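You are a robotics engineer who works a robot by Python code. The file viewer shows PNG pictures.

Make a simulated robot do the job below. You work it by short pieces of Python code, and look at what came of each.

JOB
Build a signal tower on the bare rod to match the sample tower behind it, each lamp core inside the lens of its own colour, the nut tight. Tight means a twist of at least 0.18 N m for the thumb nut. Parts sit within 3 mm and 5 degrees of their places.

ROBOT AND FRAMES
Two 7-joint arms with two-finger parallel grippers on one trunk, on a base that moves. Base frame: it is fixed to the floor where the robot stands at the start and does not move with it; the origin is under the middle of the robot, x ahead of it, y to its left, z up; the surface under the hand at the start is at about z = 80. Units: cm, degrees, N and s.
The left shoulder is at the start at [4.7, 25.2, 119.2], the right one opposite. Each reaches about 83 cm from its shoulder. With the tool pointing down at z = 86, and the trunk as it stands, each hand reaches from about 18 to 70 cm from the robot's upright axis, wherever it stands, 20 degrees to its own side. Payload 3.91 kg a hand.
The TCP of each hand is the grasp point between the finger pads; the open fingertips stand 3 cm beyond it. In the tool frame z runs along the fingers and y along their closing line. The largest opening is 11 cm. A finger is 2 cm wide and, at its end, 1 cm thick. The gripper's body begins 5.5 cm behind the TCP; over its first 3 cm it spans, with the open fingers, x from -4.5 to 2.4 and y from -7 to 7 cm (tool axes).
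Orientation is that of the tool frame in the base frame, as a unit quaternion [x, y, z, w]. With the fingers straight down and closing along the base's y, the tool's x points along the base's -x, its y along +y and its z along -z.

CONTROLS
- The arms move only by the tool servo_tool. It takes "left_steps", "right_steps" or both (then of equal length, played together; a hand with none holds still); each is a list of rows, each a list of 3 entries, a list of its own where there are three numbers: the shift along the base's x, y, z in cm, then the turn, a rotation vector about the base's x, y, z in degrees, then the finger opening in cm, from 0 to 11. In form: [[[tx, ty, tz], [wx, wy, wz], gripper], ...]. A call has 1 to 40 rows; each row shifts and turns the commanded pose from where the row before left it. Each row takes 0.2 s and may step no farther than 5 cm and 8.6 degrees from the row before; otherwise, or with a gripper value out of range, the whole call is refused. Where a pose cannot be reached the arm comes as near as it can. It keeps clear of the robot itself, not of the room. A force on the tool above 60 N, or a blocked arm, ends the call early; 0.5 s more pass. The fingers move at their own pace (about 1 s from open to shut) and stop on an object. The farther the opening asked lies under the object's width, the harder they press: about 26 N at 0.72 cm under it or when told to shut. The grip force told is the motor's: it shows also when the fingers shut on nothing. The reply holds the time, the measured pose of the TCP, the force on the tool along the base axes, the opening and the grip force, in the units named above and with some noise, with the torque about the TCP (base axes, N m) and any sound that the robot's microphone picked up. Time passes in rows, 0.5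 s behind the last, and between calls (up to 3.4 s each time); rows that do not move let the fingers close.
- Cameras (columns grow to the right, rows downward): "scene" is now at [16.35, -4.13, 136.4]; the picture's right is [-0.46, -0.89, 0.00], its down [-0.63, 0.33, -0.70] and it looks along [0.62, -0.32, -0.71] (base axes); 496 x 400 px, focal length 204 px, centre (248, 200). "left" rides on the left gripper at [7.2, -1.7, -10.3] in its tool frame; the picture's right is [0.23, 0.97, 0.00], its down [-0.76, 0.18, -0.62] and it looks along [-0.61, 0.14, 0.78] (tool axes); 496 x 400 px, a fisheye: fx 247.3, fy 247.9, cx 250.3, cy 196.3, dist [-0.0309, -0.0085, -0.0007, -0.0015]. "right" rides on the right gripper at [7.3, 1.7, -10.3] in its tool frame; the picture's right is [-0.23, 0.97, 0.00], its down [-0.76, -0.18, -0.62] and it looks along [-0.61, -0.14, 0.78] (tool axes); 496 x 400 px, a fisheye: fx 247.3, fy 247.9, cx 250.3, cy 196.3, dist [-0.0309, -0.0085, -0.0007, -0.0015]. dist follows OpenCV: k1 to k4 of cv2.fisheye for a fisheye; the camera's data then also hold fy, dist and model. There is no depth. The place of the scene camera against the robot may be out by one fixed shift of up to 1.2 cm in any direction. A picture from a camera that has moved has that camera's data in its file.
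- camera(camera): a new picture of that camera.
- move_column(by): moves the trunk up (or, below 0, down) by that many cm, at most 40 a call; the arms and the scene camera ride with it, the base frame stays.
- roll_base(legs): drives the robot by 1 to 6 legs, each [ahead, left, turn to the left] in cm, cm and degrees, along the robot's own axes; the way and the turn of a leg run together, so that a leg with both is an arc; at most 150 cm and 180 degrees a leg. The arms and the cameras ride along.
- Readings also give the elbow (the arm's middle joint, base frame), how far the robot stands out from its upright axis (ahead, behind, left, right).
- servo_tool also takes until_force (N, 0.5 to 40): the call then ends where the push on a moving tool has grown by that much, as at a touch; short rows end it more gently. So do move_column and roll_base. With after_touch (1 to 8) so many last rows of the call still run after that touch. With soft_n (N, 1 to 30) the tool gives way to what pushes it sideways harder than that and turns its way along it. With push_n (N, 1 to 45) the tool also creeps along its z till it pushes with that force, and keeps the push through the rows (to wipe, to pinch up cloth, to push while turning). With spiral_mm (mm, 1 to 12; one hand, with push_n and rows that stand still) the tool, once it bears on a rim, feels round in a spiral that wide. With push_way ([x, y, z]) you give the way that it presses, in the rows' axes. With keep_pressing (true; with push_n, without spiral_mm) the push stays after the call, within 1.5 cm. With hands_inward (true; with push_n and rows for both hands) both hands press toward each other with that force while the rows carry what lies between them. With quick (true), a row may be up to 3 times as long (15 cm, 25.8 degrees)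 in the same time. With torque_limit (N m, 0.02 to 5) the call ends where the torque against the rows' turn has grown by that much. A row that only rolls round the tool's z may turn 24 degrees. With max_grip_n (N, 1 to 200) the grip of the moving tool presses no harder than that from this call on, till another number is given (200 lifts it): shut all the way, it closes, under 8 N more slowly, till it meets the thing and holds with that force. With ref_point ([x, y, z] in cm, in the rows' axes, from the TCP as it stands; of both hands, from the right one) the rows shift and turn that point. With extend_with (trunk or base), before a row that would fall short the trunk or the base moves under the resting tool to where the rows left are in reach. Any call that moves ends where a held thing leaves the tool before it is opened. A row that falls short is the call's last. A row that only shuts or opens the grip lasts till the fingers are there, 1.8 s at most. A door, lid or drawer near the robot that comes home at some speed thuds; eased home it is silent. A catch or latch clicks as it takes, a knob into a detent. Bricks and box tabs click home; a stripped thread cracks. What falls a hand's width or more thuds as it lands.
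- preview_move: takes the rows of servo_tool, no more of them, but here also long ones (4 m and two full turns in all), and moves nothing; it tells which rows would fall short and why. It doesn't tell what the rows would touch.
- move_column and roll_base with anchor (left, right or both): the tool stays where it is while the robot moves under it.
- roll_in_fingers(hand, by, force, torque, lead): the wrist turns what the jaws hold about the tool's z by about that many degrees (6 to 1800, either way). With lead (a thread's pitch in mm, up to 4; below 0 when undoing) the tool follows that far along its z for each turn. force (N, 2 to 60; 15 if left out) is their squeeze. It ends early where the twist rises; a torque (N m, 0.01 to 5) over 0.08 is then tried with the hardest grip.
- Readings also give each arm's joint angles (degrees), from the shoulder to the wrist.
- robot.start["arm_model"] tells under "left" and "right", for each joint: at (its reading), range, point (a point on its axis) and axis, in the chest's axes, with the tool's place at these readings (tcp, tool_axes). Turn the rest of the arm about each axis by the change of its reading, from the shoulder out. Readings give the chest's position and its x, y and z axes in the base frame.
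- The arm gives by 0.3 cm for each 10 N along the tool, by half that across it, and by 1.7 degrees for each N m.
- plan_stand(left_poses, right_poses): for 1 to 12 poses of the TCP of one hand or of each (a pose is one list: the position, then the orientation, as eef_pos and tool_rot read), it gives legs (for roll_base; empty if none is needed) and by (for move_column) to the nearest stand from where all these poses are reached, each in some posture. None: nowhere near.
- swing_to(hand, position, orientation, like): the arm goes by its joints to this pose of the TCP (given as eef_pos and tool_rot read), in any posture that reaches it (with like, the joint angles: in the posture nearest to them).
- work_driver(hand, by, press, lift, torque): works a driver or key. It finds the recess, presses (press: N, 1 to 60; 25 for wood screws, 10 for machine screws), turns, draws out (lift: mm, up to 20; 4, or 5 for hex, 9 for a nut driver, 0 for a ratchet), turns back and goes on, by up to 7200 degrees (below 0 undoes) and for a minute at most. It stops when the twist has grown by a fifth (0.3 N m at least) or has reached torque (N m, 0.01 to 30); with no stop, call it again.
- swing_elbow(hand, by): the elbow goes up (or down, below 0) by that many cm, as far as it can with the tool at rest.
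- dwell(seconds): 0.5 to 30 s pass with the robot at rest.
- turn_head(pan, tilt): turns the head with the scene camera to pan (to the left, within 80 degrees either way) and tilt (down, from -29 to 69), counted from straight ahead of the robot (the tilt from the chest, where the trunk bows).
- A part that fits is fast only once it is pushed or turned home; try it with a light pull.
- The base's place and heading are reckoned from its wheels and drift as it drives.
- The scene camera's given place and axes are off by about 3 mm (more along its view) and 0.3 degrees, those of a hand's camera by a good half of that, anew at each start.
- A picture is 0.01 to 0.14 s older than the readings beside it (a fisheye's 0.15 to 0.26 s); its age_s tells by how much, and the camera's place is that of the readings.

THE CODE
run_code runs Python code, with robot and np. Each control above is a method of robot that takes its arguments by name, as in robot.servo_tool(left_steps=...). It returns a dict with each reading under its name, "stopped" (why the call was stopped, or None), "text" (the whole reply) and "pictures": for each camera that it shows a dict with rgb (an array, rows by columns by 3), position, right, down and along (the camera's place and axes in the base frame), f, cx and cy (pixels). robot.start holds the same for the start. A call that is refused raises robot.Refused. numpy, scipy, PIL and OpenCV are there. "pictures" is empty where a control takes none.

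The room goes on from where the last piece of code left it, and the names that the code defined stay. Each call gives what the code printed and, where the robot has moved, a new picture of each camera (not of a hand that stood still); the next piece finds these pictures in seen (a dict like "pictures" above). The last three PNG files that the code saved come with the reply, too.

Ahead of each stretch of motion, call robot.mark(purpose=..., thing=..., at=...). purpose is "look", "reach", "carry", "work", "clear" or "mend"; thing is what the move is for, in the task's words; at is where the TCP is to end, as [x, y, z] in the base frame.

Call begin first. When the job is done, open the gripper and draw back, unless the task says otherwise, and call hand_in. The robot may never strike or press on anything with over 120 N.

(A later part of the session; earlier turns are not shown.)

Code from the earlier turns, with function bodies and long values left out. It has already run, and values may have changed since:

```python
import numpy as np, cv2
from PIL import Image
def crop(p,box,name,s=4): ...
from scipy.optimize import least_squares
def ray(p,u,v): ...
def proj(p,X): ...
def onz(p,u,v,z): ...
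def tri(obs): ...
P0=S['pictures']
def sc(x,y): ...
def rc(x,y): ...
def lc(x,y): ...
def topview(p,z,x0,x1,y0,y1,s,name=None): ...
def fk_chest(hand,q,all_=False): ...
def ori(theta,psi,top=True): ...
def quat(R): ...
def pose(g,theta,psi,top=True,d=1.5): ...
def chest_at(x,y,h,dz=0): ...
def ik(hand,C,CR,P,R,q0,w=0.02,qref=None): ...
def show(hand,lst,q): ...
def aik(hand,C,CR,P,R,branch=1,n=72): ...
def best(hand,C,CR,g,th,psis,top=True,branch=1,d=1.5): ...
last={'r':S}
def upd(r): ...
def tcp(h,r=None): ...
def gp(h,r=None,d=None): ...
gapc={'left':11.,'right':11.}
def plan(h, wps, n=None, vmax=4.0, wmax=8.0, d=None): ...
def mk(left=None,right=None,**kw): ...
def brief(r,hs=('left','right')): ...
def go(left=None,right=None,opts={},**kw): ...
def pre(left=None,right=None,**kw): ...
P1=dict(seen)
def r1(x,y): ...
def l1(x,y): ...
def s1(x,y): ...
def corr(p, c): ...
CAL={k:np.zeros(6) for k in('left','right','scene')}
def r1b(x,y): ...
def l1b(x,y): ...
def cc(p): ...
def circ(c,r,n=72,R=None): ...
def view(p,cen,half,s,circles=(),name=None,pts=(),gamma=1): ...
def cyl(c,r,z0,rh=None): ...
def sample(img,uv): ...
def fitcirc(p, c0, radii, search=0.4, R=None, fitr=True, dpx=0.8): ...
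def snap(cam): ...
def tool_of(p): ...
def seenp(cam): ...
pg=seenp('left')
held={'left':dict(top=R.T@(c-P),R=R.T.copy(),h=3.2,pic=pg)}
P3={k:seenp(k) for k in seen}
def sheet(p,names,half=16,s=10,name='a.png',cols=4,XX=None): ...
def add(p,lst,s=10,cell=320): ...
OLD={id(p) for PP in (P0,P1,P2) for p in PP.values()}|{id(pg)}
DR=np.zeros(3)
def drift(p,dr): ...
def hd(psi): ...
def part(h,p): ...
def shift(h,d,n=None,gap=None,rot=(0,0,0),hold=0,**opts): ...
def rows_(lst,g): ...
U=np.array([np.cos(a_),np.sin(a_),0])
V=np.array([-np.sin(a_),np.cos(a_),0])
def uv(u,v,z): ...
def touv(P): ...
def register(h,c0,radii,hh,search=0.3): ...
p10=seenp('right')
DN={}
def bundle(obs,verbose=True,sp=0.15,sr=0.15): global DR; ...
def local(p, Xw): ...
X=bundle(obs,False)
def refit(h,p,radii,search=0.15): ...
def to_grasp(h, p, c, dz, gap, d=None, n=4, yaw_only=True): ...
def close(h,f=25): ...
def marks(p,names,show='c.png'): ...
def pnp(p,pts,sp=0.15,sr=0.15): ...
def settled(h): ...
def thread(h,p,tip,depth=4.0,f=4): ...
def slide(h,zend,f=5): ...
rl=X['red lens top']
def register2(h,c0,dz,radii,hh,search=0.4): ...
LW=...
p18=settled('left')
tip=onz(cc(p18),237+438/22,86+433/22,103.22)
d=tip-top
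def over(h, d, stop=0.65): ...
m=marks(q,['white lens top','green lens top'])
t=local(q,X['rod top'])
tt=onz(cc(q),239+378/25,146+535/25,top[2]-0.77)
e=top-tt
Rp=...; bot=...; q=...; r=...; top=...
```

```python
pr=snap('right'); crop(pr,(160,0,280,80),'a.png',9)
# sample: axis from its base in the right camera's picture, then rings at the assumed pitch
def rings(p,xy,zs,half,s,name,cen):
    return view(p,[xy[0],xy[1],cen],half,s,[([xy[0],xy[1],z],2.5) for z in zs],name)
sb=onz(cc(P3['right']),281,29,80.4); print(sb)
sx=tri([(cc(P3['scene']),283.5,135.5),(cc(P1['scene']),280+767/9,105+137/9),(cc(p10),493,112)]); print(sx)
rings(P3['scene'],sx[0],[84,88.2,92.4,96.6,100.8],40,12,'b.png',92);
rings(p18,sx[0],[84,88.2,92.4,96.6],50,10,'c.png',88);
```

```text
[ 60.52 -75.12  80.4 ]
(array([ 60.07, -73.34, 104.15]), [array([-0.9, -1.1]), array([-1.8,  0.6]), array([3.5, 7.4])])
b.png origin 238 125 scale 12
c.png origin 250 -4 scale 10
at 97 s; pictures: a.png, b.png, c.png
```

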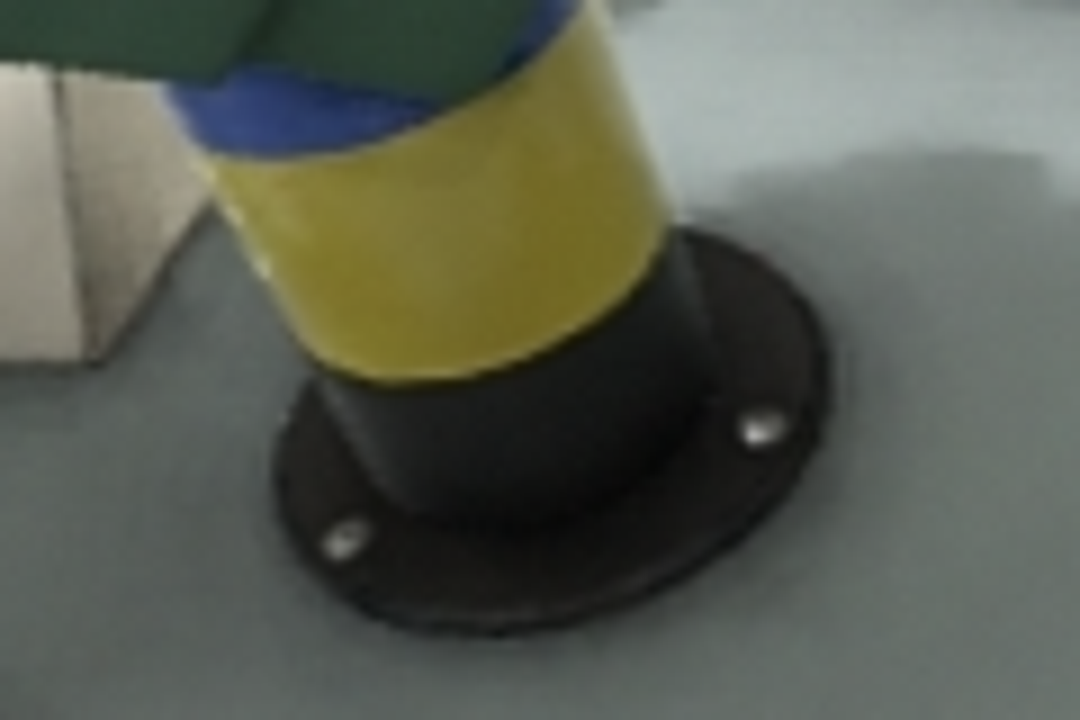

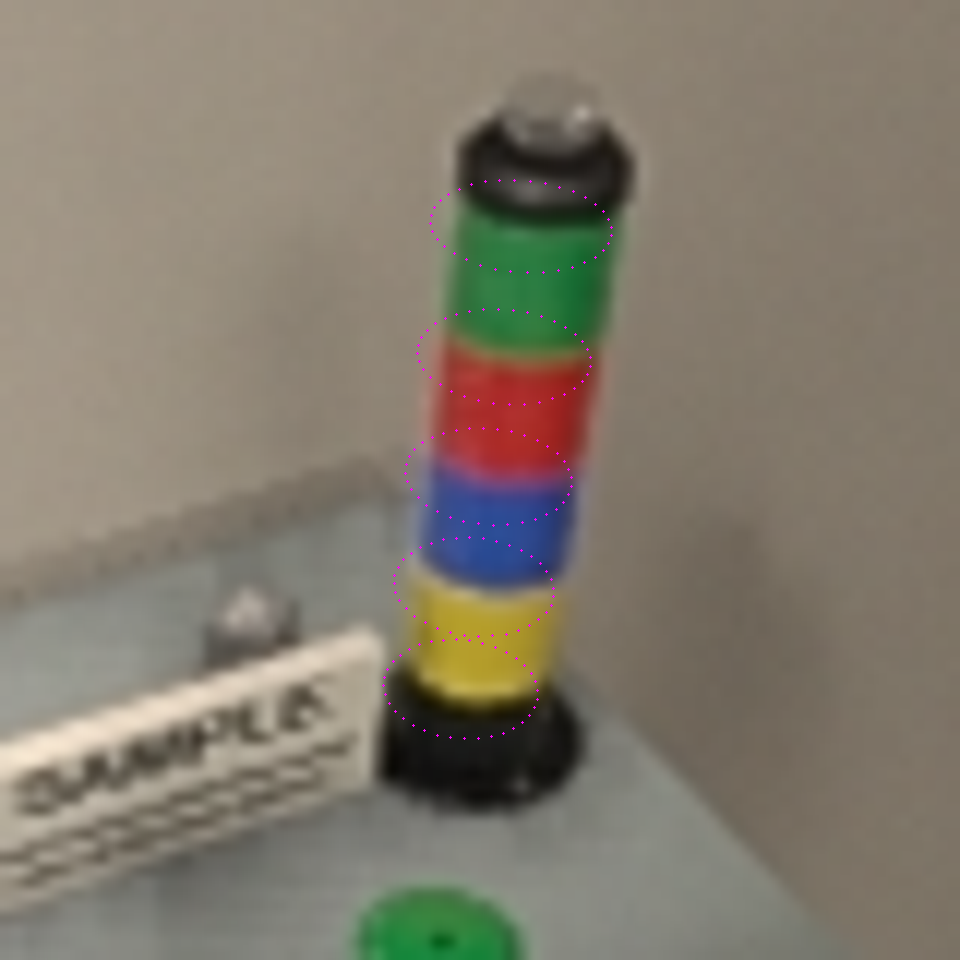

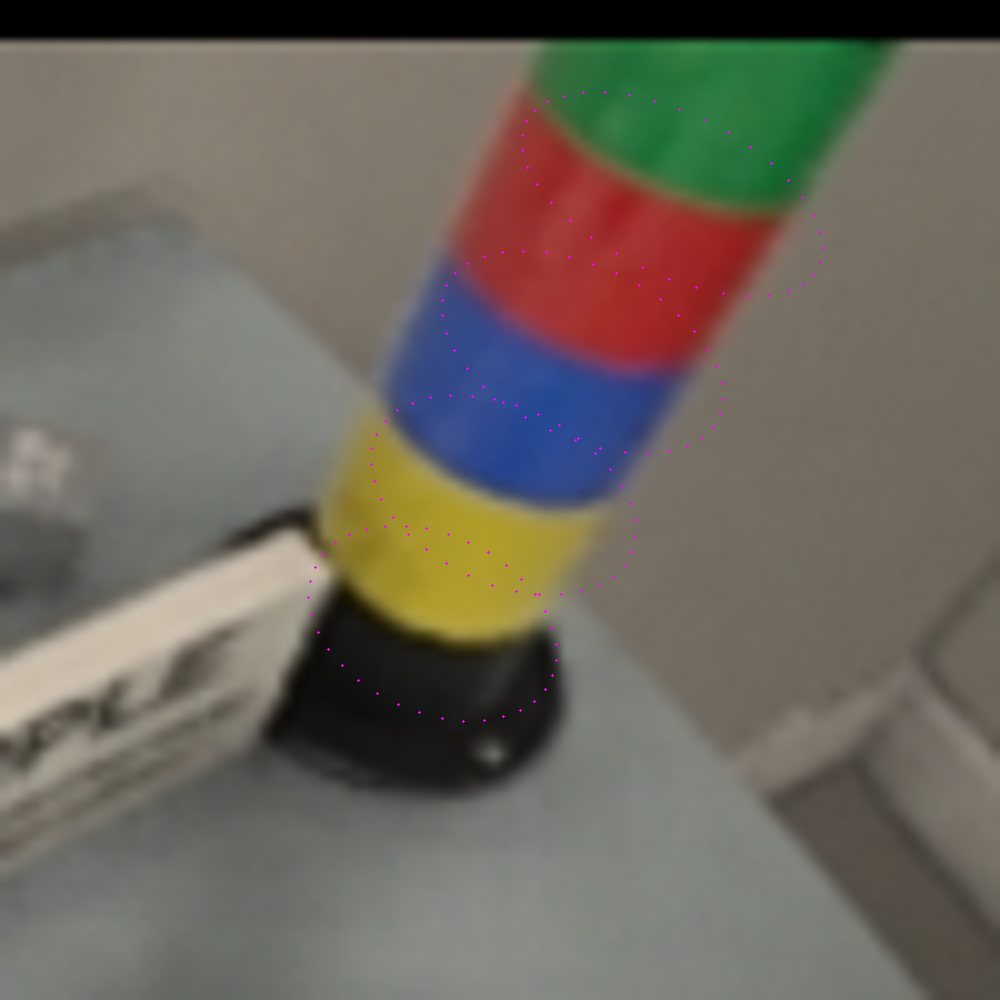

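```python
ringpts={0:[(350,595),(400,630),(470,643),(530,630)],1:[(400,440),(470,485),(550,508),(600,502)],2:[(470,285),(540,340),(630,372),(680,370)],3:[(545,110),(620,170),(720,210),(780,210)]}
def fr(x):
    e=[np.linalg.norm(onz(cc(p18),250+a/10,-4+b/10,84+k*x[2])[:2]-x[:2])-2.5 for k,v in ringpts.items() for a,b in v]
    return np.array(e)
s_=least_squares(fr,[60.5,-75,4.2]); print('sample x,y,pitch',s_.x,np.abs(s_.fun).max())
rc_=X['red core top']; g0=gp('left'); zt=tcp('left')[1][:,2]
LW=[[*(g0-6.5*zt),45,-68,6.4],[rc_[0]-0.5,rc_[1]-4,93,45,-63,4.5],[rc_[0],rc_[1],86,45,-62,4.0]]
pre(left=LW+[[rc_[0],rc_[1],82.35,45,-62,4]])
robot.mark(purpose='clear',thing='blue lens',at=[float(a) for a in g0-8*zt])
r=upd(robot.servo_tool(left_steps=[[[0,0,0],[0,0,0],6.4]])); gapc['left']=6.4
robot.mark(purpose='reach',thing='red lamp core',at=[57.7,-27.3,83.4])
r=go(left=LW,vmax=3)
p19=settled('left'); c,rs=fitcirc(p19,rc_,[0.9,0.36],0.4); print(c,rs,c-rc_)
```

```text
sample x,y,pitch [ 60.91 -75.2    4.27] 0.1989370110014157
11 rows
every row is in reach
stopped: None t 100.9
left gp [ 58.17 -28.2   86.  ] tilt 45.0 yaw -62.5 roll -0.2 F [-0.2, -0.2, 0.3] T [0.02, 0.0, -0.04] gap 4.08 0.2 q [ 104   26 -116  114 -158   46   80] el [59.61, 10.97, 113.57]
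["left joints allow a turn about the tool's z of: [270.0, -170.0]"]
[ 58.31 -28.22  83.32] [0.92 0.37] [0.14 0.04 0.  ]
at 101 s; pictures: scene, left
```

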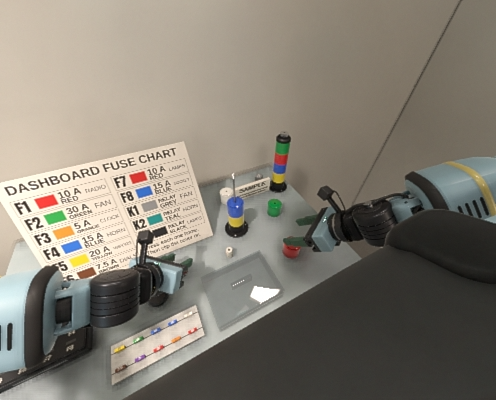

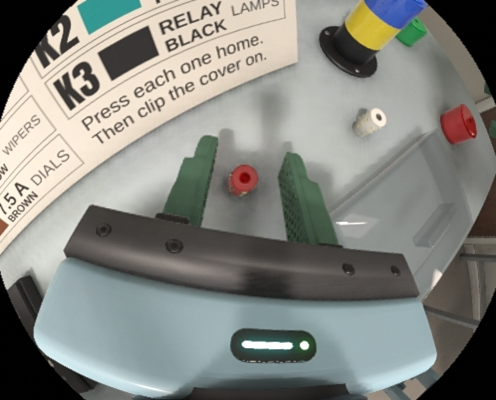

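```python
r=to_grasp('left',p19,c,0.9,3.8)
close('left')
c=register2('left',c,0,[0.9,0.36],3.2); zpick=gp('left')[2]
view(held['left']['pic'],c,35,12,cyl(c,0.9,c[2]-3.2,0.36),'b.png');
if 1.5<last['r']['left_finger_gap']<1.9:
    robot.mark(purpose='carry',thing='red lamp core',at=[57.6,-48.1,96])
    g0=gp('left'); g=X['rod top']-3.1*hd(-68); g[2]=106.3
    r=go(left=[[g0[0],g0[1]-0.5,88.5,45,-62,0],[*(g+[0,4,-2.5]),45,-67,0],[*g,45,-68,0]],vmax=3.5)
    p20=settled('left'); top,bot,Rp=refit('left',p20,[0.9,0.36]); print(bot,Rp[:,2])
    m=marks(p20,['white lens top','green lens top']); pnp(p20,m); t=local(p20,X['rod top']); print(t)
    view(p20,t,20,22,[(t,0.25),(t-[0,0,1.8],0.3),(top,0.9)],'a.png');
```

```text
stopped: None t 102.6
left gp [ 58.09 -28.26  82.59] tilt 45.1 yaw -61.8 roll -0.3 F [1.6, 0.8, 0.2] T [-0.01, -0.04, 0.0] gap 3.78 0.1 q [  99   25 -117  110 -163   46   81] el [59.15, 10.59, 111.25]
["left joints allow a turn about the tool's z of: [260.0, -170.0]"]
stopped: None t 103.4
left gp [ 58.09 -28.26  82.59] tilt 45.1 yaw -61.8 roll -0.3 F [0.6, -0.4, 0.5] T [0.03, 0.0, 0.04] gap 1.67 26.4 q [  99   25 -117  110 -163   46   81] el [59.15, 10.59, 111.25]
["left joints allow a turn about the tool's z of: [260.0, -170.0]"]
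top [ 58.13 -28.22  83.32] [0.89 0.38] in tool [ 0.68 -0.06  0.85]
b.png origin 216 132 scale 12
stopped: None t 106.7
left gp [ 56.87 -46.27 106.36] tilt 44.8 yaw -68.0 roll -0.0 F [-0.1, -0.4, -0.4] T [-0.02, 0.01, 0.0] gap 1.67 26.3 q [ 126    1 -105   90 -111   44   56] el [56.09, -2.99, 126.88]
["left joints allow a turn about the tool's z of: [210.0, -160.0]"]
part moved [ 0.   -0.01 -0.  ] [0.9  0.38]
[ 56.82 -46.3  103.77] [ 0.01 -0.    1.  ]
white lens top [-0.24  0.04  0.  ]
green lens top [-0.11  0.03  0.  ]
pnp [-0.08 -0.04 -0.11  0.05 -0.07  0.03] res [-0.19 -0.19  0.1   0.13]
[ 57.88 -49.09 103.1 ]
a.png origin 230 119 scale 22
at 107 s; pictures: scene, left, b.png, c.png, a.png
```

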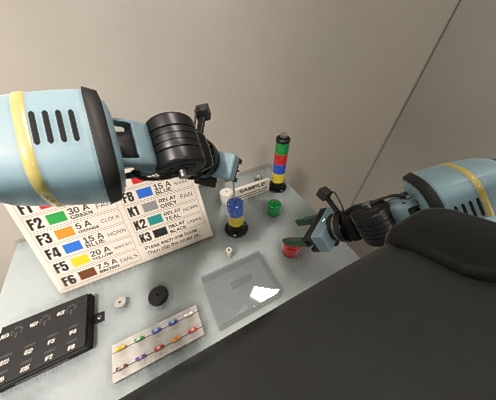

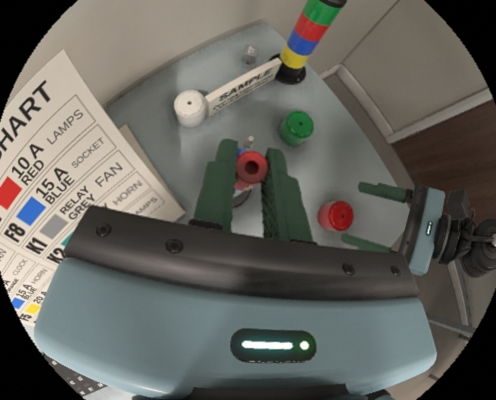

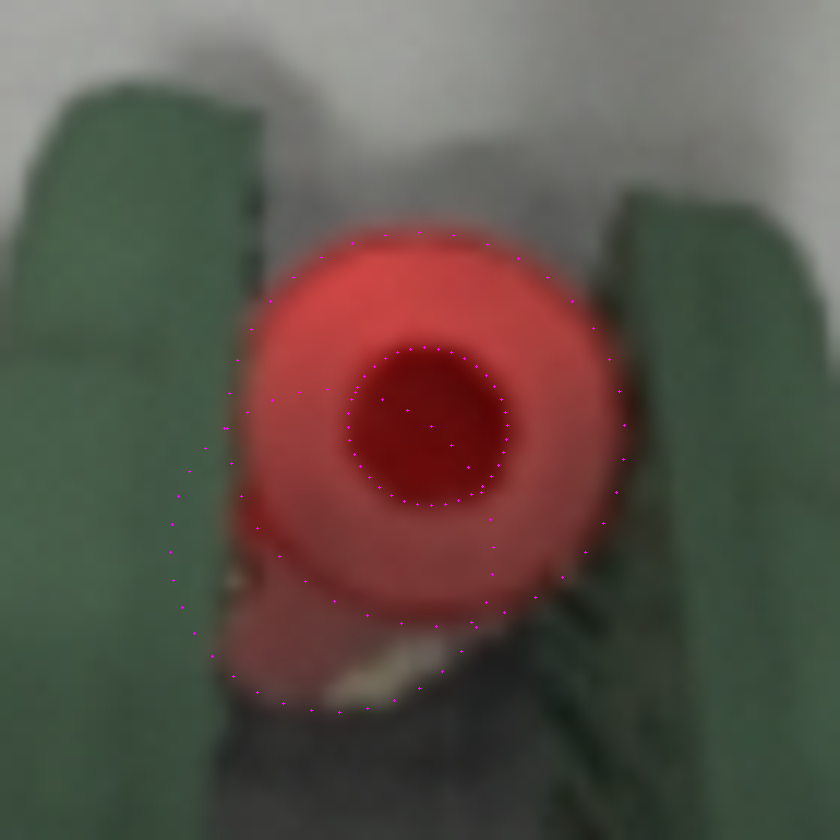

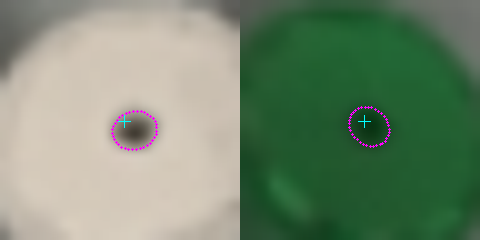

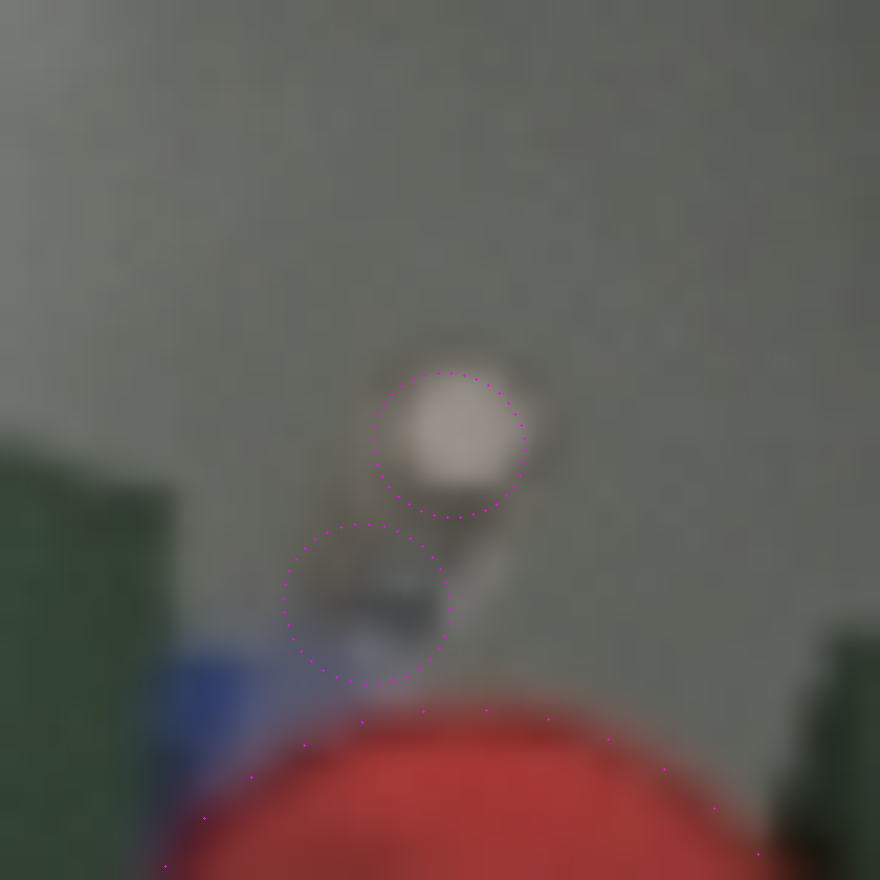

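```python
def thread(h,p,tip,depth=3.8,f=5):
    top,bot,Rp=part(h,p); d=tip-bot; print('across',d)
    lst=[np.r_[d[:2]*k,0] for k in (0.15,0.35,0.35,0.15)]
    r=upd(robot.servo_tool(**{h+'_steps':rows_(lst,0)})); brief(r,[h])
    n=int((-d[2]+depth-1.3)/0.4)
    r=upd(robot.servo_tool(**{h+'_steps':rows_([[0,0,-0.2]]+[[0,0,-0.16]]*7+[[0,0,-0.4]]*n,0)},until_force=f)); brief(r,[h])
    q=snap(h); top,bot,Rp=part(h,q); print('bottom - tip',bot-tip)
    view(q,top,30,14,[(top,0.9),(top,0.36),(tip,0.25)],'a.png',gamma=0.8); return r
tip=onz(cc(p20),230+464/22,119+428/22,103.18); print(tip)
r=thread('left',p20,tip)
if not r['stopped']: r=slide('left',zpick-0.15+12.7)
```

```text
[ 57.86 -49.14 103.18]
across [ 1.04 -2.83 -0.59]
stopped: None t 108.3
left gp [ 57.93 -49.05 106.2 ] tilt 44.8 yaw -68.0 roll -0.0 F [-0.3, -0.1, -1.1] T [0.0, 0.0, 0.01] gap 1.67 25.8 q [ 125   -3 -104   81 -107   43   50] el [54.97, -5.39, 126.26]
["left joints allow a turn about the tool's z of: [220.0, -160.0]"]
stopped: None t 111.8
left gp [ 58.01 -49.05 102.16] tilt 45.0 yaw -67.9 roll -0.1 F [0.2, 0.7, -0.2] T [0.03, -0.02, -0.01] gap 1.67 26.3 q [ 123   -4 -107   81 -112   41   55] el [55.64, -5.77, 124.39]
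["left joints allow a turn about the tool's z of: [130.0, -160.0]"]
bottom - tip [ 0.02  0.11 -3.24]
a.png origin 221 137 scale 14
stopped: stopped in row 13 (left hand): the force on the tool changed by as much as was asked; the commanded pose now lies on the row's line, as far along as the tool got t 116.2
left gp [ 57.89 -49.24  95.29] tilt 44.9 yaw -68.1 roll 0.1 F [0.0, -0.3, -0.3] T [0.01, -0.02, -0.02] gap 1.67 25.7 q [ 116   -5 -111   79 -122   38   60] el [55.73, -6.57, 120.2]
["left joints allow a turn about the tool's z of: [70.0, -160.0]", "stopped in row 13 (left hand): the force on the tool changed by as much as was asked; the commanded pose now lies on the row's line, as far along as the tool got"]
height against expected: 0.15
at 116 s; pictures: scene, left, a.png
```

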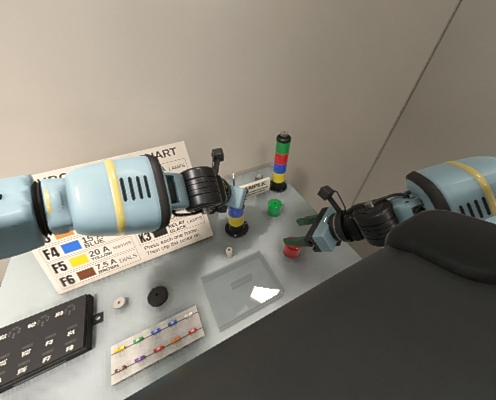

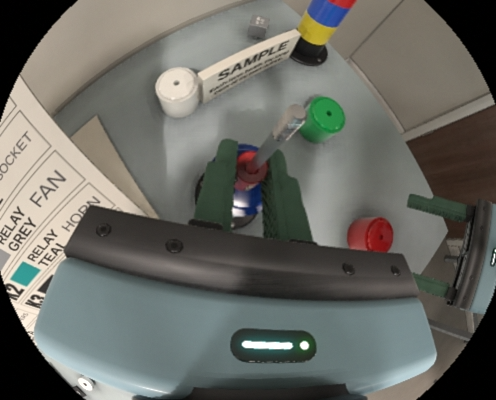

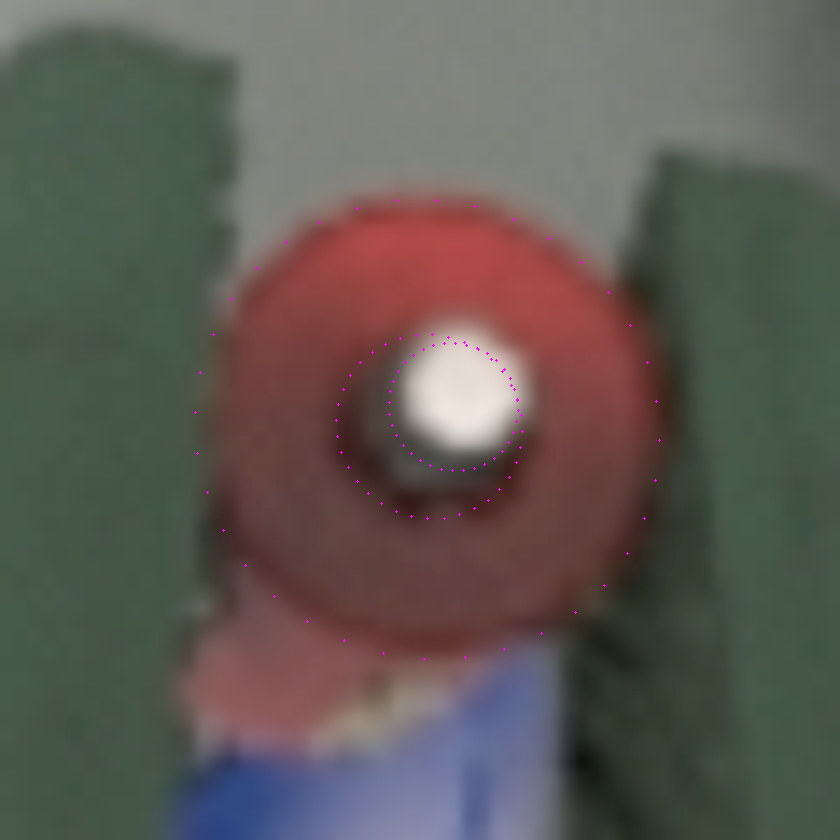

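```python
gc=X['green core top']
def wp(p): 
    q=corr(p,DN.get(id(p),np.zeros(6))); q=drift(q,DR) if id(p) in OLD else q; return corr(q,CAL[p['cam']])
def top2(p,cen,z,half,s):
    q=wp(p); us=np.arange(half,-half,-1/s); A,B=np.meshgrid(us,us,indexing='ij')
    Pw=np.array([cen[0],cen[1],z])+A[...,None]*U+B[...,None]*V; m=proj(q,Pw).astype(np.float32)-0.5
    im=cv2.remap(np.ascontiguousarray(p['rgb']),m[...,0],m[...,1],cv2.INTER_CUBIC)
    for i in range(-half,half+1,1):
        for j in range(-half,half+1,1): cv2.circle(im,(int((half-j)*s),int((half-i)*s)),3 if i==0 and j==0 else 1,(255,0,255),-1)
    return im
Image.fromarray(np.vstack([np.hstack([top2(p,gc,z,8,28) for p in (P1['left'],pg,P0['left'])]) for z in (82.6,83.3)])).save('a.png')
```

```text
at 116 s; pictures: a.png
```

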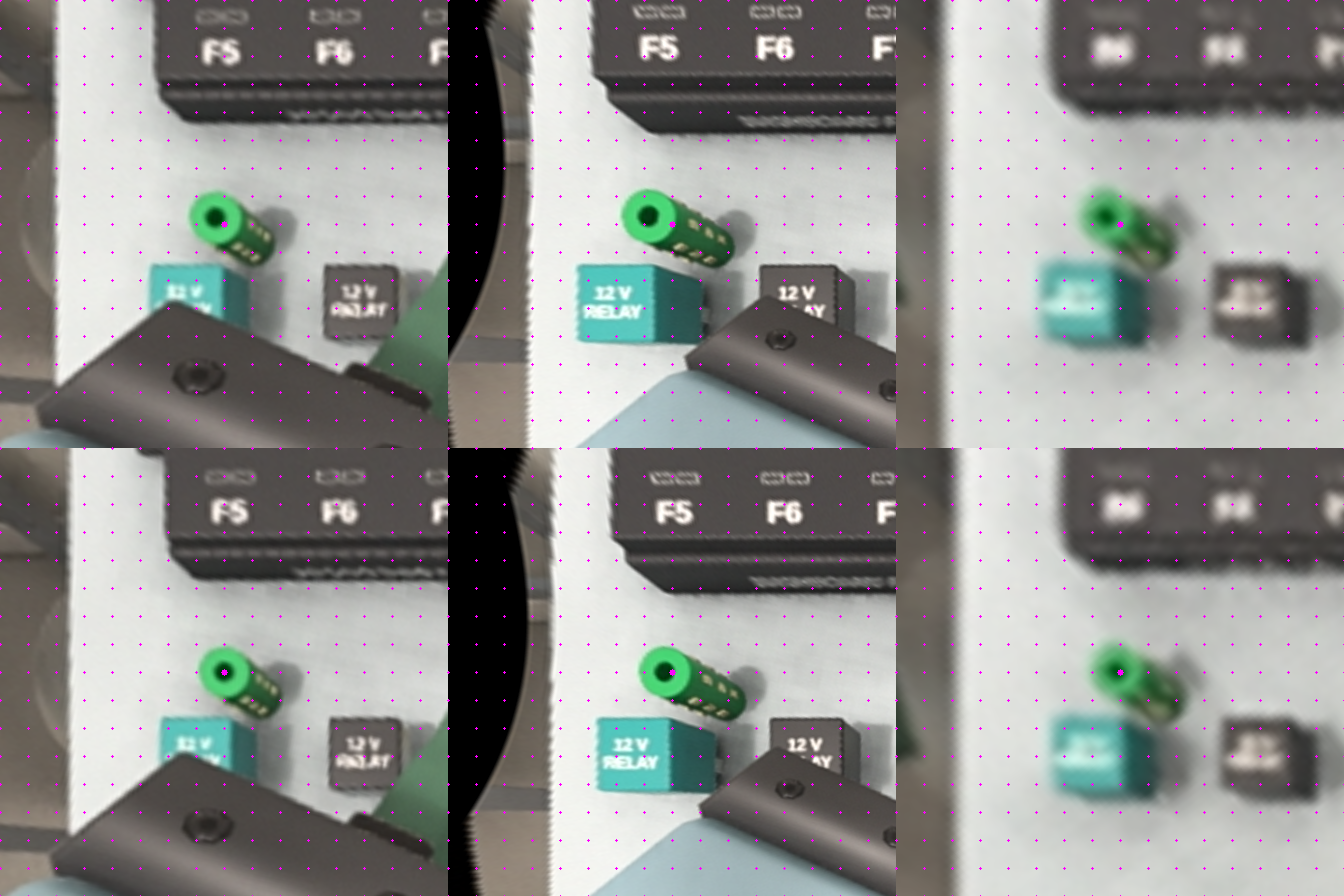

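```python
Cn=np.array(last['r']['chest position']); CRn=np.array(last['r']['chest axes']).T
for th in (15,20,25):
    for nm,g,ps in (('core',[gc[0],gc[1],82.5],[-26]),('rodtop',[58,-49.1,106.5],[-60,-68,-76]),('seat',[58,-49.1,99.4],[-60,-68,-76])):
        for p_ in ps:
            b=best('left',Cn,CRn,[g],th,[p_]); print(th,nm,p_,round(b[0]),None if b[2] is None else np.round(b[2]),None if b[3] is None else np.round(b[3]))
g0=gp('left'); zt=tcp('left')[1][:,2]
LW=[[*(g0-5*zt),45,-68,3.6],[*uv(63,0,100),35,-52,3.2],[*uv(53,27,95),22,-29,3.2],[gc[0]+0.15,gc[1]-0.07,88,20,-26,3.2]]
pre(left=LW); pre(left=LW+[[gc[0]+0.15,gc[1]-0.07,82.5,20,-26,3.2]])
```

```text
15 core -26 12 [   5.   40.    9.  132. -140.   96.   14.] [30. 32. 93.]
15 rodtop -60 1 [121. -22. -90.  41. -88.  81.  24.] [ 49. -14. 123.]
15 rodtop -68 1 [121. -22. -90.  41. -85.  80.  15.] [ 49. -14. 124.]
15 rodtop -76 2 [121. -21. -91.  40. -82.  79.   6.] [ 49. -14. 124.]
15 seat -60 2 [111. -21. -88.  44. -99.  78.  26.] [ 50. -14. 118.]
15 seat -68 2 [111. -21. -88.  44. -96.  77.  17.] [ 50. -14. 119.]
15 seat -76 3 [112. -20. -88.  43. -93.  76.   8.] [ 50. -14. 119.]
20 core -26 10 [   0.   39.   12.  134. -141.   90.   13.] [28. 32. 94.]
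20 rodtop -60 6 [122. -17. -93.  51. -88.  74.  30.] [ 51. -12. 124.]
20 rodtop -68 6 [123. -17. -94.  51. -84.  73.  21.] [ 51. -12. 124.]
20 rodtop -76 7 [119. -16. -86.  50. -90.  76.  11.] [ 52. -12. 123.]
20 seat -60 6 [ 112.  -17.  -90.   54. -100.   73.   32.] [ 52. -12. 119.]
20 seat -68 7 [112. -16. -91.  53. -96.  71.  23.] [ 52. -12. 119.]
20 seat -76 8 [112. -15. -91.  52. -93.  70.  13.] [ 52. -12. 119.]
25 core -26 9 [  -4.   39.   13.  135. -143.   83.   13.] [26. 33. 94.]
25 rodtop -60 9 [119. -14. -87.  59. -99.  73.  35.] [ 53. -11. 123.]
25 rodtop -68 10 [119. -13. -88.  59. -94.  71.  26.] [ 53. -10. 123.]
25 rodtop -76 11 [119. -12. -89.  58. -90.  69.  16.] [ 53. -10. 123.]
25 seat -60 10 [ 112.  -13.  -92.   61. -103.   68.   37.] [ 53. -11. 119.]
25 seat -68 11 [113. -12. -93.  61. -99.  65.  28.] [ 53. -10. 119.]
25 seat -76 11 [113. -12. -94.  60. -94.  63.  17.] [ 54. -10. 119.]
19 rows
every row is in reach
20 rows
every row is in reach
at 116 s; pictures: scene
```

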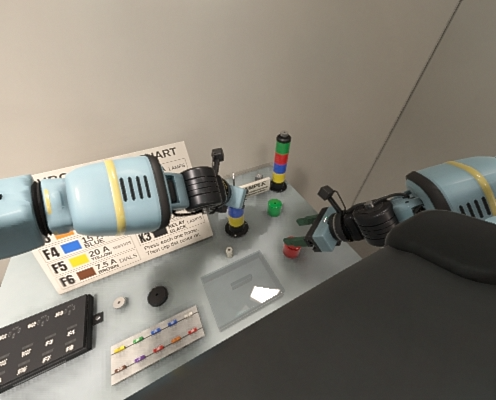

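```python
pre(left=[[57,-46.5,106.5,20,-68,0],[58,-49.1,106.5,20,-68,0],[58,-49.1,99.3,20,-68,0]])
robot.mark(purpose='clear',thing='red lamp core',at=[float(a) for a in g0-8*zt])
r=upd(robot.servo_tool(left_steps=[[[0,0,0],[0,0,0],3.6]])); gapc['left']=3.6
robot.mark(purpose='reach',thing='green lamp core',at=[58.1,12.0,83.9])
r=go(left=LW)
```

```text
9 rows
left hand would fall short: row 6 (row 6: the arm would meet the robot's body; short by 1.3 cm and 0.0 degrees; another posture of the arm reaches the last pose; with extend_with the robot looks for a place from which the rows are in reach)
stopped: None t 121.0
left gp [58.67 12.03 87.93] tilt 19.9 yaw -25.9 roll 0.0 F [0.9, 0.4, 0.3] T [-0.03, -0.01, 0.06] gap 3.19 0.0 q [ 124   93 -128  138 -126   59   48] el [38.97, 41.1, 116.81]
["left joints allow a turn about the tool's z of: [220.0, -120.0]"]
at 121 s; pictures: scene, left
```

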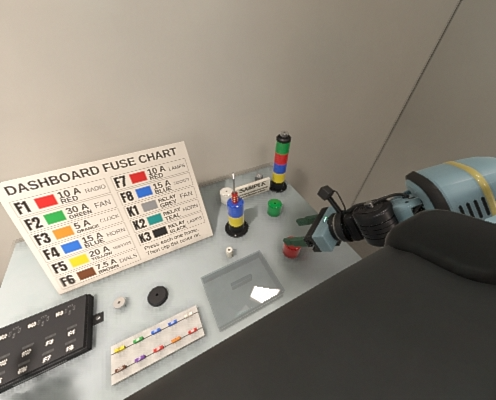

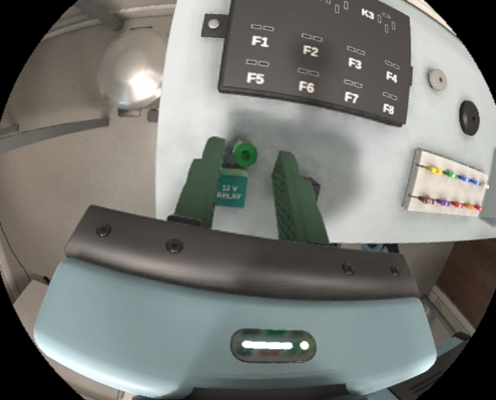

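```python
p21=snap('right'); c,rs=fitcirc(p21,rl,[0.35],0.4); c5,rs5=fitcirc(p21,c-[0,0,0.3],[2.5],0.3); print(c,rs,c5,rs5)
c=np.r_[(c[:2]+c5[:2])/2,84.48]
robot.mark(purpose='reach',thing='red lens',at=[38.6,-54.3,83.4])
r=to_grasp('right',p21,c,2.05,6.4,n=6)
q=snap('right'); c5,rs5=fitcirc(q,c-[0,0,0.3],[2.5],0.4); P,R=tool_of(q); ty=(R.T@(c5-P)); print(ty)
if abs(ty[1])<0.3:
    close('right'); c=register2('right',c5+[0,0,0.3],0.3,[2.5],4.5); zpick=gp('right')[2]
    if 4.6<last['r']['right_finger_gap']<5.1:
        robot.mark(purpose='carry',thing='red lens',at=[57.0,-49.5,95.8])
        g0=gp('right'); g=X['rod top']-6*hd(25); g[2]=106.4
        r=go(right=[[g0[0]+0.3,g0[1],89,45,9,0],[*g,45,25,0]],vmax=3.5)
        p22=settled('right'); top,bot,Rp=refit('right',p22,[0.35]); print(bot,Rp[:,2])
        m=marks(p22,['white lens top','cap','nut']); pnp(p22,m); t=local(p22,X['rod top']); print(t)
        view(p22,t,20,22,[(t,0.25),(t-[0,0,1.8],0.3)],'a.png');
```

```text
[ 39.58 -54.46  84.45] [0.3] [ 39.59 -54.44  84.15] [2.5]
stopped: None t 122.5
right gp [ 39.52 -54.15  82.33] tilt 45.3 yaw 8.0 roll -0.0 F [0.1, 0.0, 0.1] T [0.03, -0.02, 0.03] gap 6.43 0.0 q [-55 106  24 129 -17 -29 -83] el [8.66, -70.57, 118.46]
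["right joints allow a turn about the tool's z of: [260.0, -140.0]"]
[ 1.19 -0.02  0.27]
stopped: None t 123.4
right gp [ 39.54 -54.15  82.33] tilt 45.3 yaw 8.0 roll -0.0 F [-0.9, 0.8, 0.1] T [0.02, 0.0, -0.02] gap 4.91 25.7 q [-55 106  23 129 -17 -29 -83] el [8.66, -70.57, 118.46]
["right joints allow a turn about the tool's z of: [260.0, -140.0]"]
top [ 39.66 -54.28  84.48] [2.51] in tool [1.46 0.02 0.13]
stopped: None t 126.7
right gp [ 52.62 -51.49 106.39] tilt 44.9 yaw 24.9 roll 0.0 F [-0.2, 0.5, -1.1] T [-0.03, 0.0, 0.02] gap 4.91 25.7 q [ -6 143   7 122  27   7 -90] el [16.51, -60.72, 141.32]
["right joints allow a turn about the tool's z of: [280.0, -170.0]"]
part moved [-0.06 -0.05  0.  ] [0.31]
[ 52.61 -51.68 104.03] [0.01 0.   1.  ]
white lens top [-0.04 -0.05  0.  ]
cap [0.   0.02 0.  ]
nut [-0.06 -0.05  0.  ]
pnp [-0.02 -0.03  0.02  0.02  0.   -0.02] res [-0.06 -0.05  0.09  0.17 -0.02 -0.15]
[ 57.97 -49.1  103.22]
a.png origin 226 81 scale 22
at 127 s; pictures: scene, right, c.png, a.png
```

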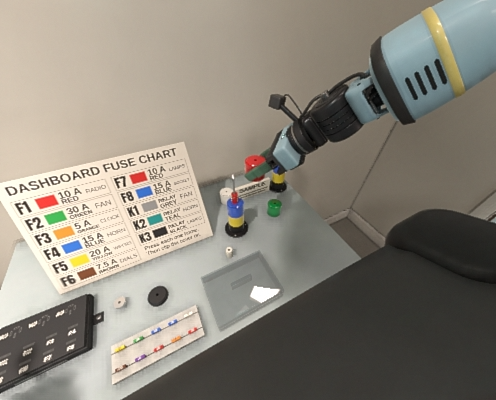

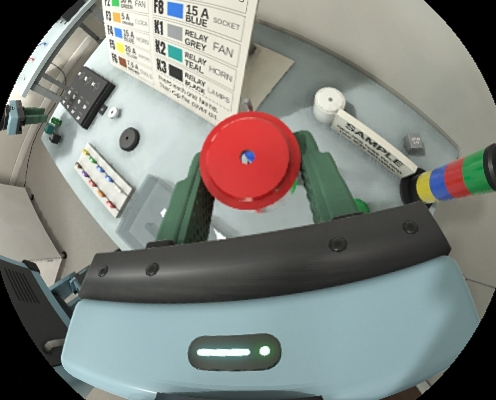

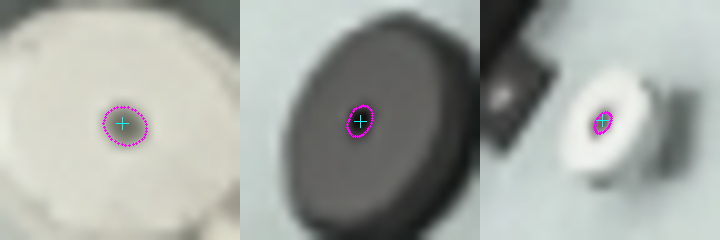

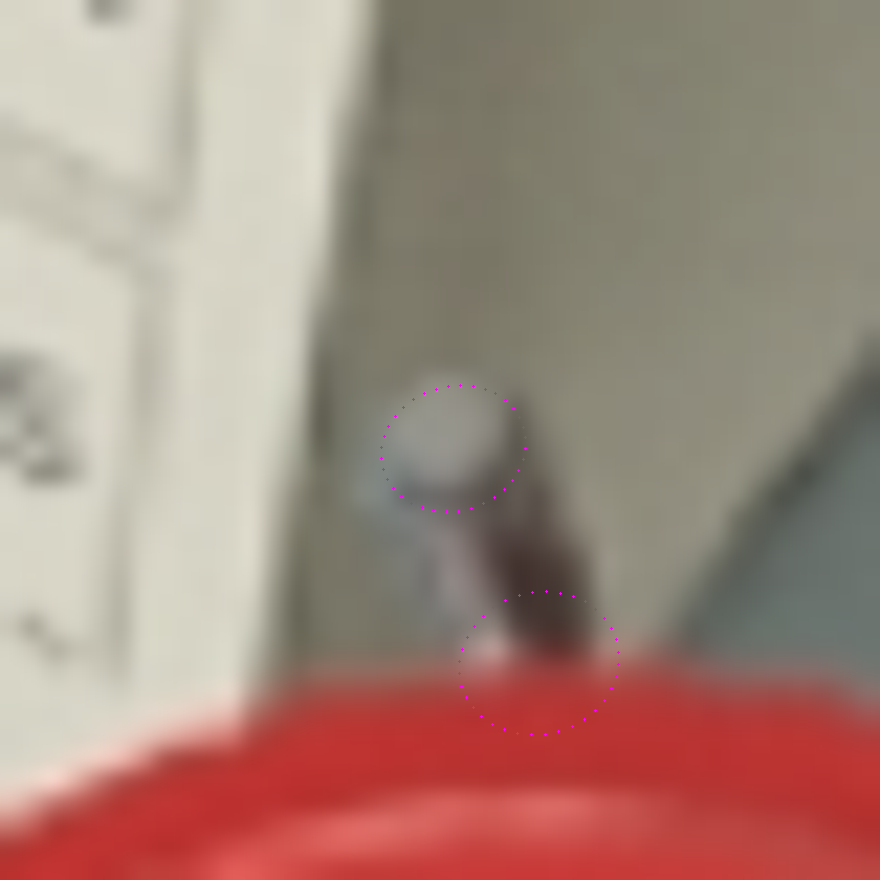

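```python
def refit_lens(h,p):
    top,bot,Rp=part(h,p); c,rs=fitcirc(p,top-0.3*Rp[:,2],[2.5],0.2,R=Rp); c=c+0.3*Rp[:,2]; P,R=tool_of(p); held[h]['top']=R.T@(c-P); print('lens',c-top,rs); return part(h,p)
top,bot,Rp=refit_lens('right',p22)
tip=onz(cc(p22),226+443/22,81+428/22,103.35); d=tip-top; print(tip,d)
over('right',d,0.7)
q=settled('right'); top,bot,Rp=part('right',q); print(top-tip)
m=marks(q,['white lens top','cap','nut']); pnp(q,m); t=local(q,X['rod top']); print('by landmarks',top-t)
view(q,top,16,25,[(top,0.35),(top-0.7*Rp[:,2],0.21)],'a.png',gamma=0.6);
```

```text
lens [ 0.05  0.05 -0.  ] [2.51]
[ 57.98 -49.09 103.35] [ 5.28  2.53 -5.18]
stopped: None t 129.6
right gp [ 57.84 -49.05 101.88] tilt 45.2 yaw 24.9 roll -0.0 F [0.0, -0.8, -0.3] T [0.0, 0.02, -0.01] gap 4.91 25.4 q [-22 144  20 115   6   1 -70] el [22.8, -62.01, 136.99]
["right joints allow a turn about the tool's z of: [360.0, -190.0]"]
[-0.09 -0.18  0.7 ]
white lens top [-0.22 -0.16  0.  ]
cap [-0.02 -0.09  0.  ]
nut [ 0.04 -0.07  0.  ]
pnp [-0.08 -0.14  0.02  0.02  0.02 -0.23] res [-0.06 -0.26  0.01  0.03  0.07  0.2 ]
by landmarks [ 0.   -0.08  0.85]
a.png origin 231 140 scale 25
at 130 s; pictures: scene, right, c.png, a.png
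```

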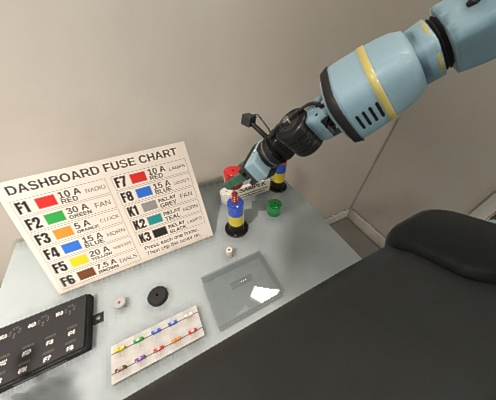

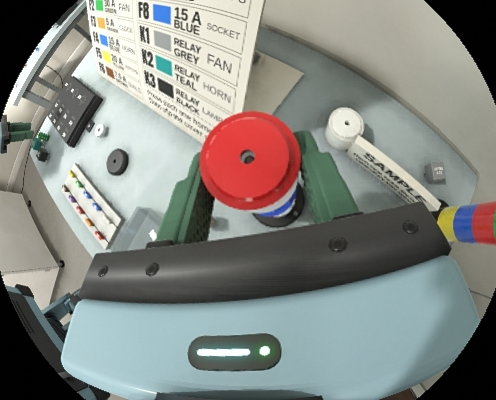

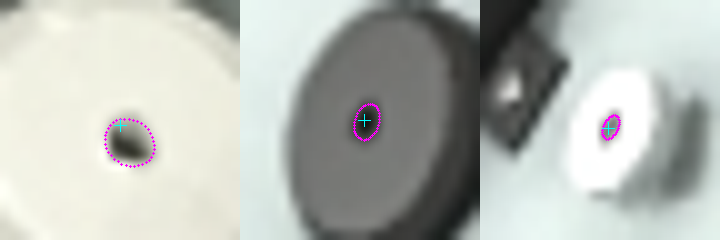

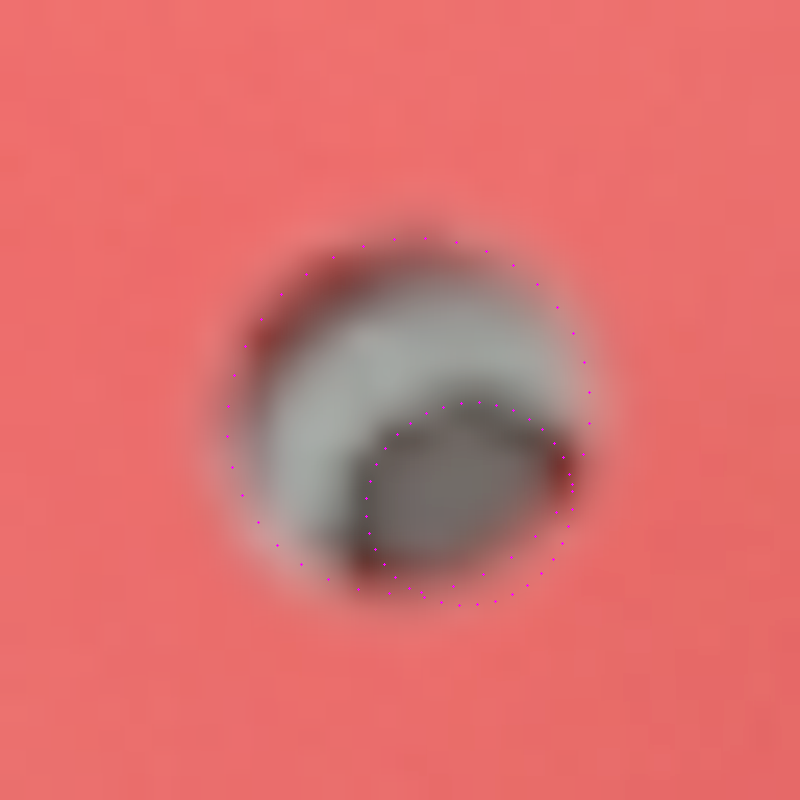

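```python
r=upd(robot.servo_tool(right_steps=rows_([[0,0,-0.1]]+[[0,0,-0.15]]*6+[[0,0,-0.3]]*3,0),until_force=4.5)); brief(r,['right'])
if not r['stopped']:
    r=slide('right',zpick+12.4,6)
    q=settled('right'); top,bot,Rp=part('right',q); print(top,fitcirc(q,top-[0,0,0.3],[2.5],0.15))
    ps=snap('scene'); crop(ps,(205,165,265,245),'a.png',12)
```

```text
stopped: None t 132.5
right gp [ 57.94 -49.13 100.08] tilt 45.1 yaw 24.9 roll 0.1 F [0.5, 0.7, -1.0] T [0.01, 0.0, -0.01] gap 4.91 25.6 q [-25 143  21 114   5  -1 -71] el [23.46, -62.73, 135.05]
["right joints allow a turn about the tool's z of: [330.0, -270.0]"]
stopped: stopped in row 13 (right hand): the force on the tool changed by as much as was asked; the commanded pose now lies on the row's line, as far along as the tool got t 136.4
right gp [ 57.87 -48.99  94.76] tilt 45.3 yaw 24.8 roll 0.1 F [-0.1, -0.2, 0.5] T [-0.02, 0.01, 0.0] gap 4.91 25.8 q [-36 140  26 112   1  -6 -73] el [24.76, -64.38, 130.93]
["right joints allow a turn about the tool's z of: [330.0, -160.0]", "stopped in row 13 (right hand): the force on the tool changed by as much as was asked; the commanded pose now lies on the row's line, as far along as the tool got"]
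height against expected: 0.04
[ 57.88 -49.22  96.88] (array([ 57.87, -49.22,  96.58]), array([2.51]))
at 137 s; pictures: scene, right, a.png
```

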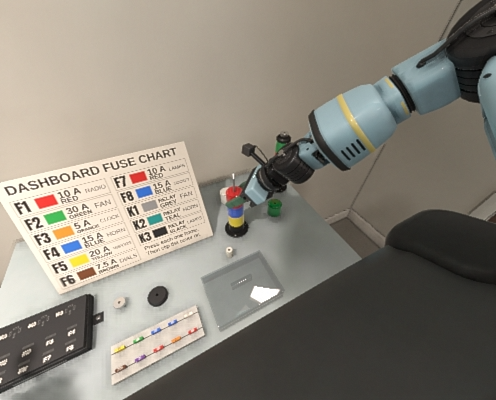

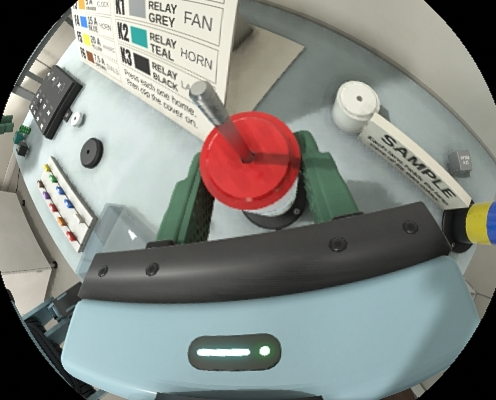

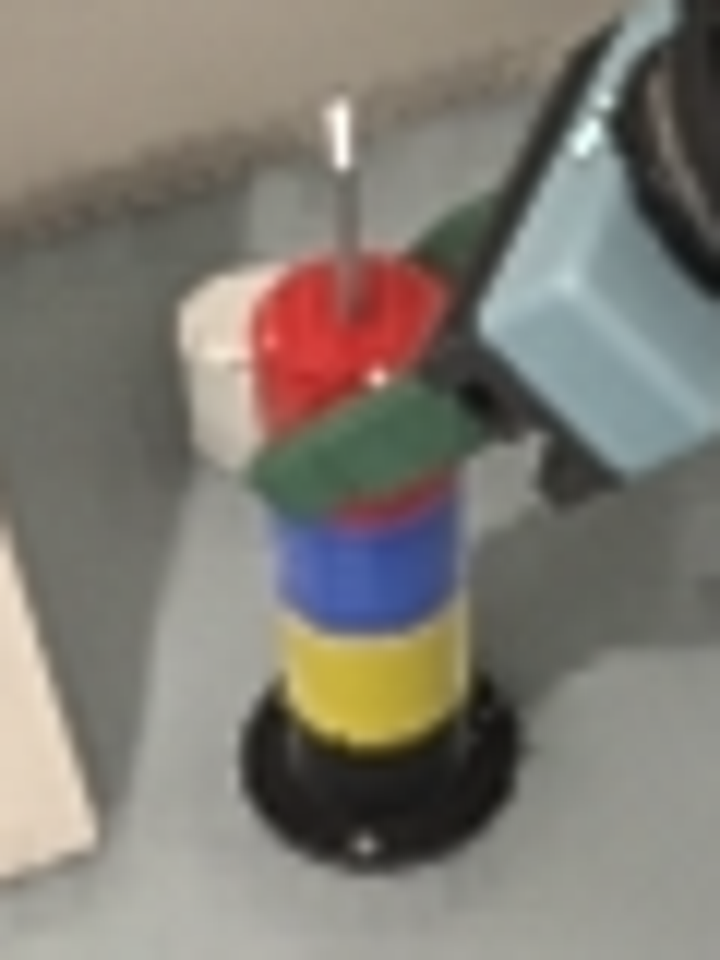

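```python
gl=X['green lens top']; cap=X['cap']; nut=X['nut']
def lowj2(hand,C,CR,g,th,ps,d):
    R=ori(th,ps); r=aik(hand,C,CR,np.array(g)-d*R[:,2],R,1,72)
    if r is None: return None
    ok=(r[1]>-5)&(r[2][:,2]>95)
    if not ok.any(): return None
    i=np.argmax(np.where(ok,r[1],-99)); return np.round(r[0][i]).astype(int)
for du,dv,dh in ((0,-10,0),(2,-10,0),(2,-13,0),(0,-10,-10),(2,-8,-10),(2,-12,-8)):
    xy=(17+du)*U+(-6.5+dv)*V; C,CR=chest_at(xy[0],xy[1],-20+dh,-0.3); print(du,dv,dh)
    for nm,h,g,th,ps,d in (('L rod 20','left',[58,-49.1,106.5],20,-65,1.5),('L rod 0','left',[58,-49.1,104.5],0,-60,2.3),('L cap','left',[*cap[:2],80.7],0,-30,2.5),('L nut','left',[*nut[:2],80.7],0,-30,2.5),('R glens','right',[*gl[:2],82.4],45,5,1.5),('R rod','right',[58,-49.1,106.5],45,15,1.5)):
        print('   ',nm,lowj2(h,C,CR,g,th,ps,d))
```

```text
0 -10 0
    L rod 20 [119   3 -90  75 -91  75  29]
    L rod 0 [119 -13 -91  46 -82  93  19]
    L cap [  94   40  -99  106 -108   75   59]
    L nut [  95   50  -99  103 -105   72   45]
    R glens [  43   46  -39  105 -143   50   17]
    R rod [ 134   41 -115  116 -115   42   56]
2 -10 0
    L rod 20 [120   4 -90  80 -92  75  33]
    L rod 0 [118 -10 -88  54 -85  95  24]
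    L cap [  88   42  -93  111 -112   80   61]
    L nut [  89   53  -91  107 -109   76   47]
    R glens [  36   44  -32  109 -144   53   14]
    R rod [ 140   40 -121  121 -118   39   63]
2 -13 0
    L rod 20 [119   9 -89  85 -93  76  32]
    L rod 0 [120  -4 -92  62 -81  92  26]
    L cap [  84   47  -87  112 -113   81   56]
    L nut [  91   56  -94  106 -107   74   43]
    R glens [  41   43  -39  110 -149   53   21]
    R rod [ 140   34 -121  119 -119   40   69]
0 -10 -10
    L rod 20 [123  17 -95  88 -90  73  37]
    L rod 0 [ 126    4 -104   65  -71   86   28]
    L cap [  72   54  -73  116 -117   86   60]
    L nut [  65   64  -65  112 -113   82   45]
    R glens [  68   41  -69   96 -138   42   23]
    R rod [ 129   28 -109  106 -109   40   47]
2 -8 -10
    L rod 20 [121  14 -92  89 -93  75  41]
    L rod 0 [123   3 -97  67 -77  89  33]
    L cap [  70   51  -72  119 -119   88   64]
    L nut [  63   62  -63  116 -116   84   50]
    R glens [  62   44  -62   99 -138   43   19]
    R rod [ 132   32 -112  112 -111   38   50]
2 -12 -8
    L rod 20 [123  18 -95  93 -91  73  39]
    L rod 0 [ 127    6 -104   72  -71   84   31]
    L cap [  70   55  -73  119 -117   86   59]
    L nut [  63   65  -63  114 -114   82   44]
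    R glens [  56   40  -55  102 -144   49   22]
    R rod [ 134   28 -113  112 -114   39   58]
at 137 s; pictures: none, as the robot has not moved
```

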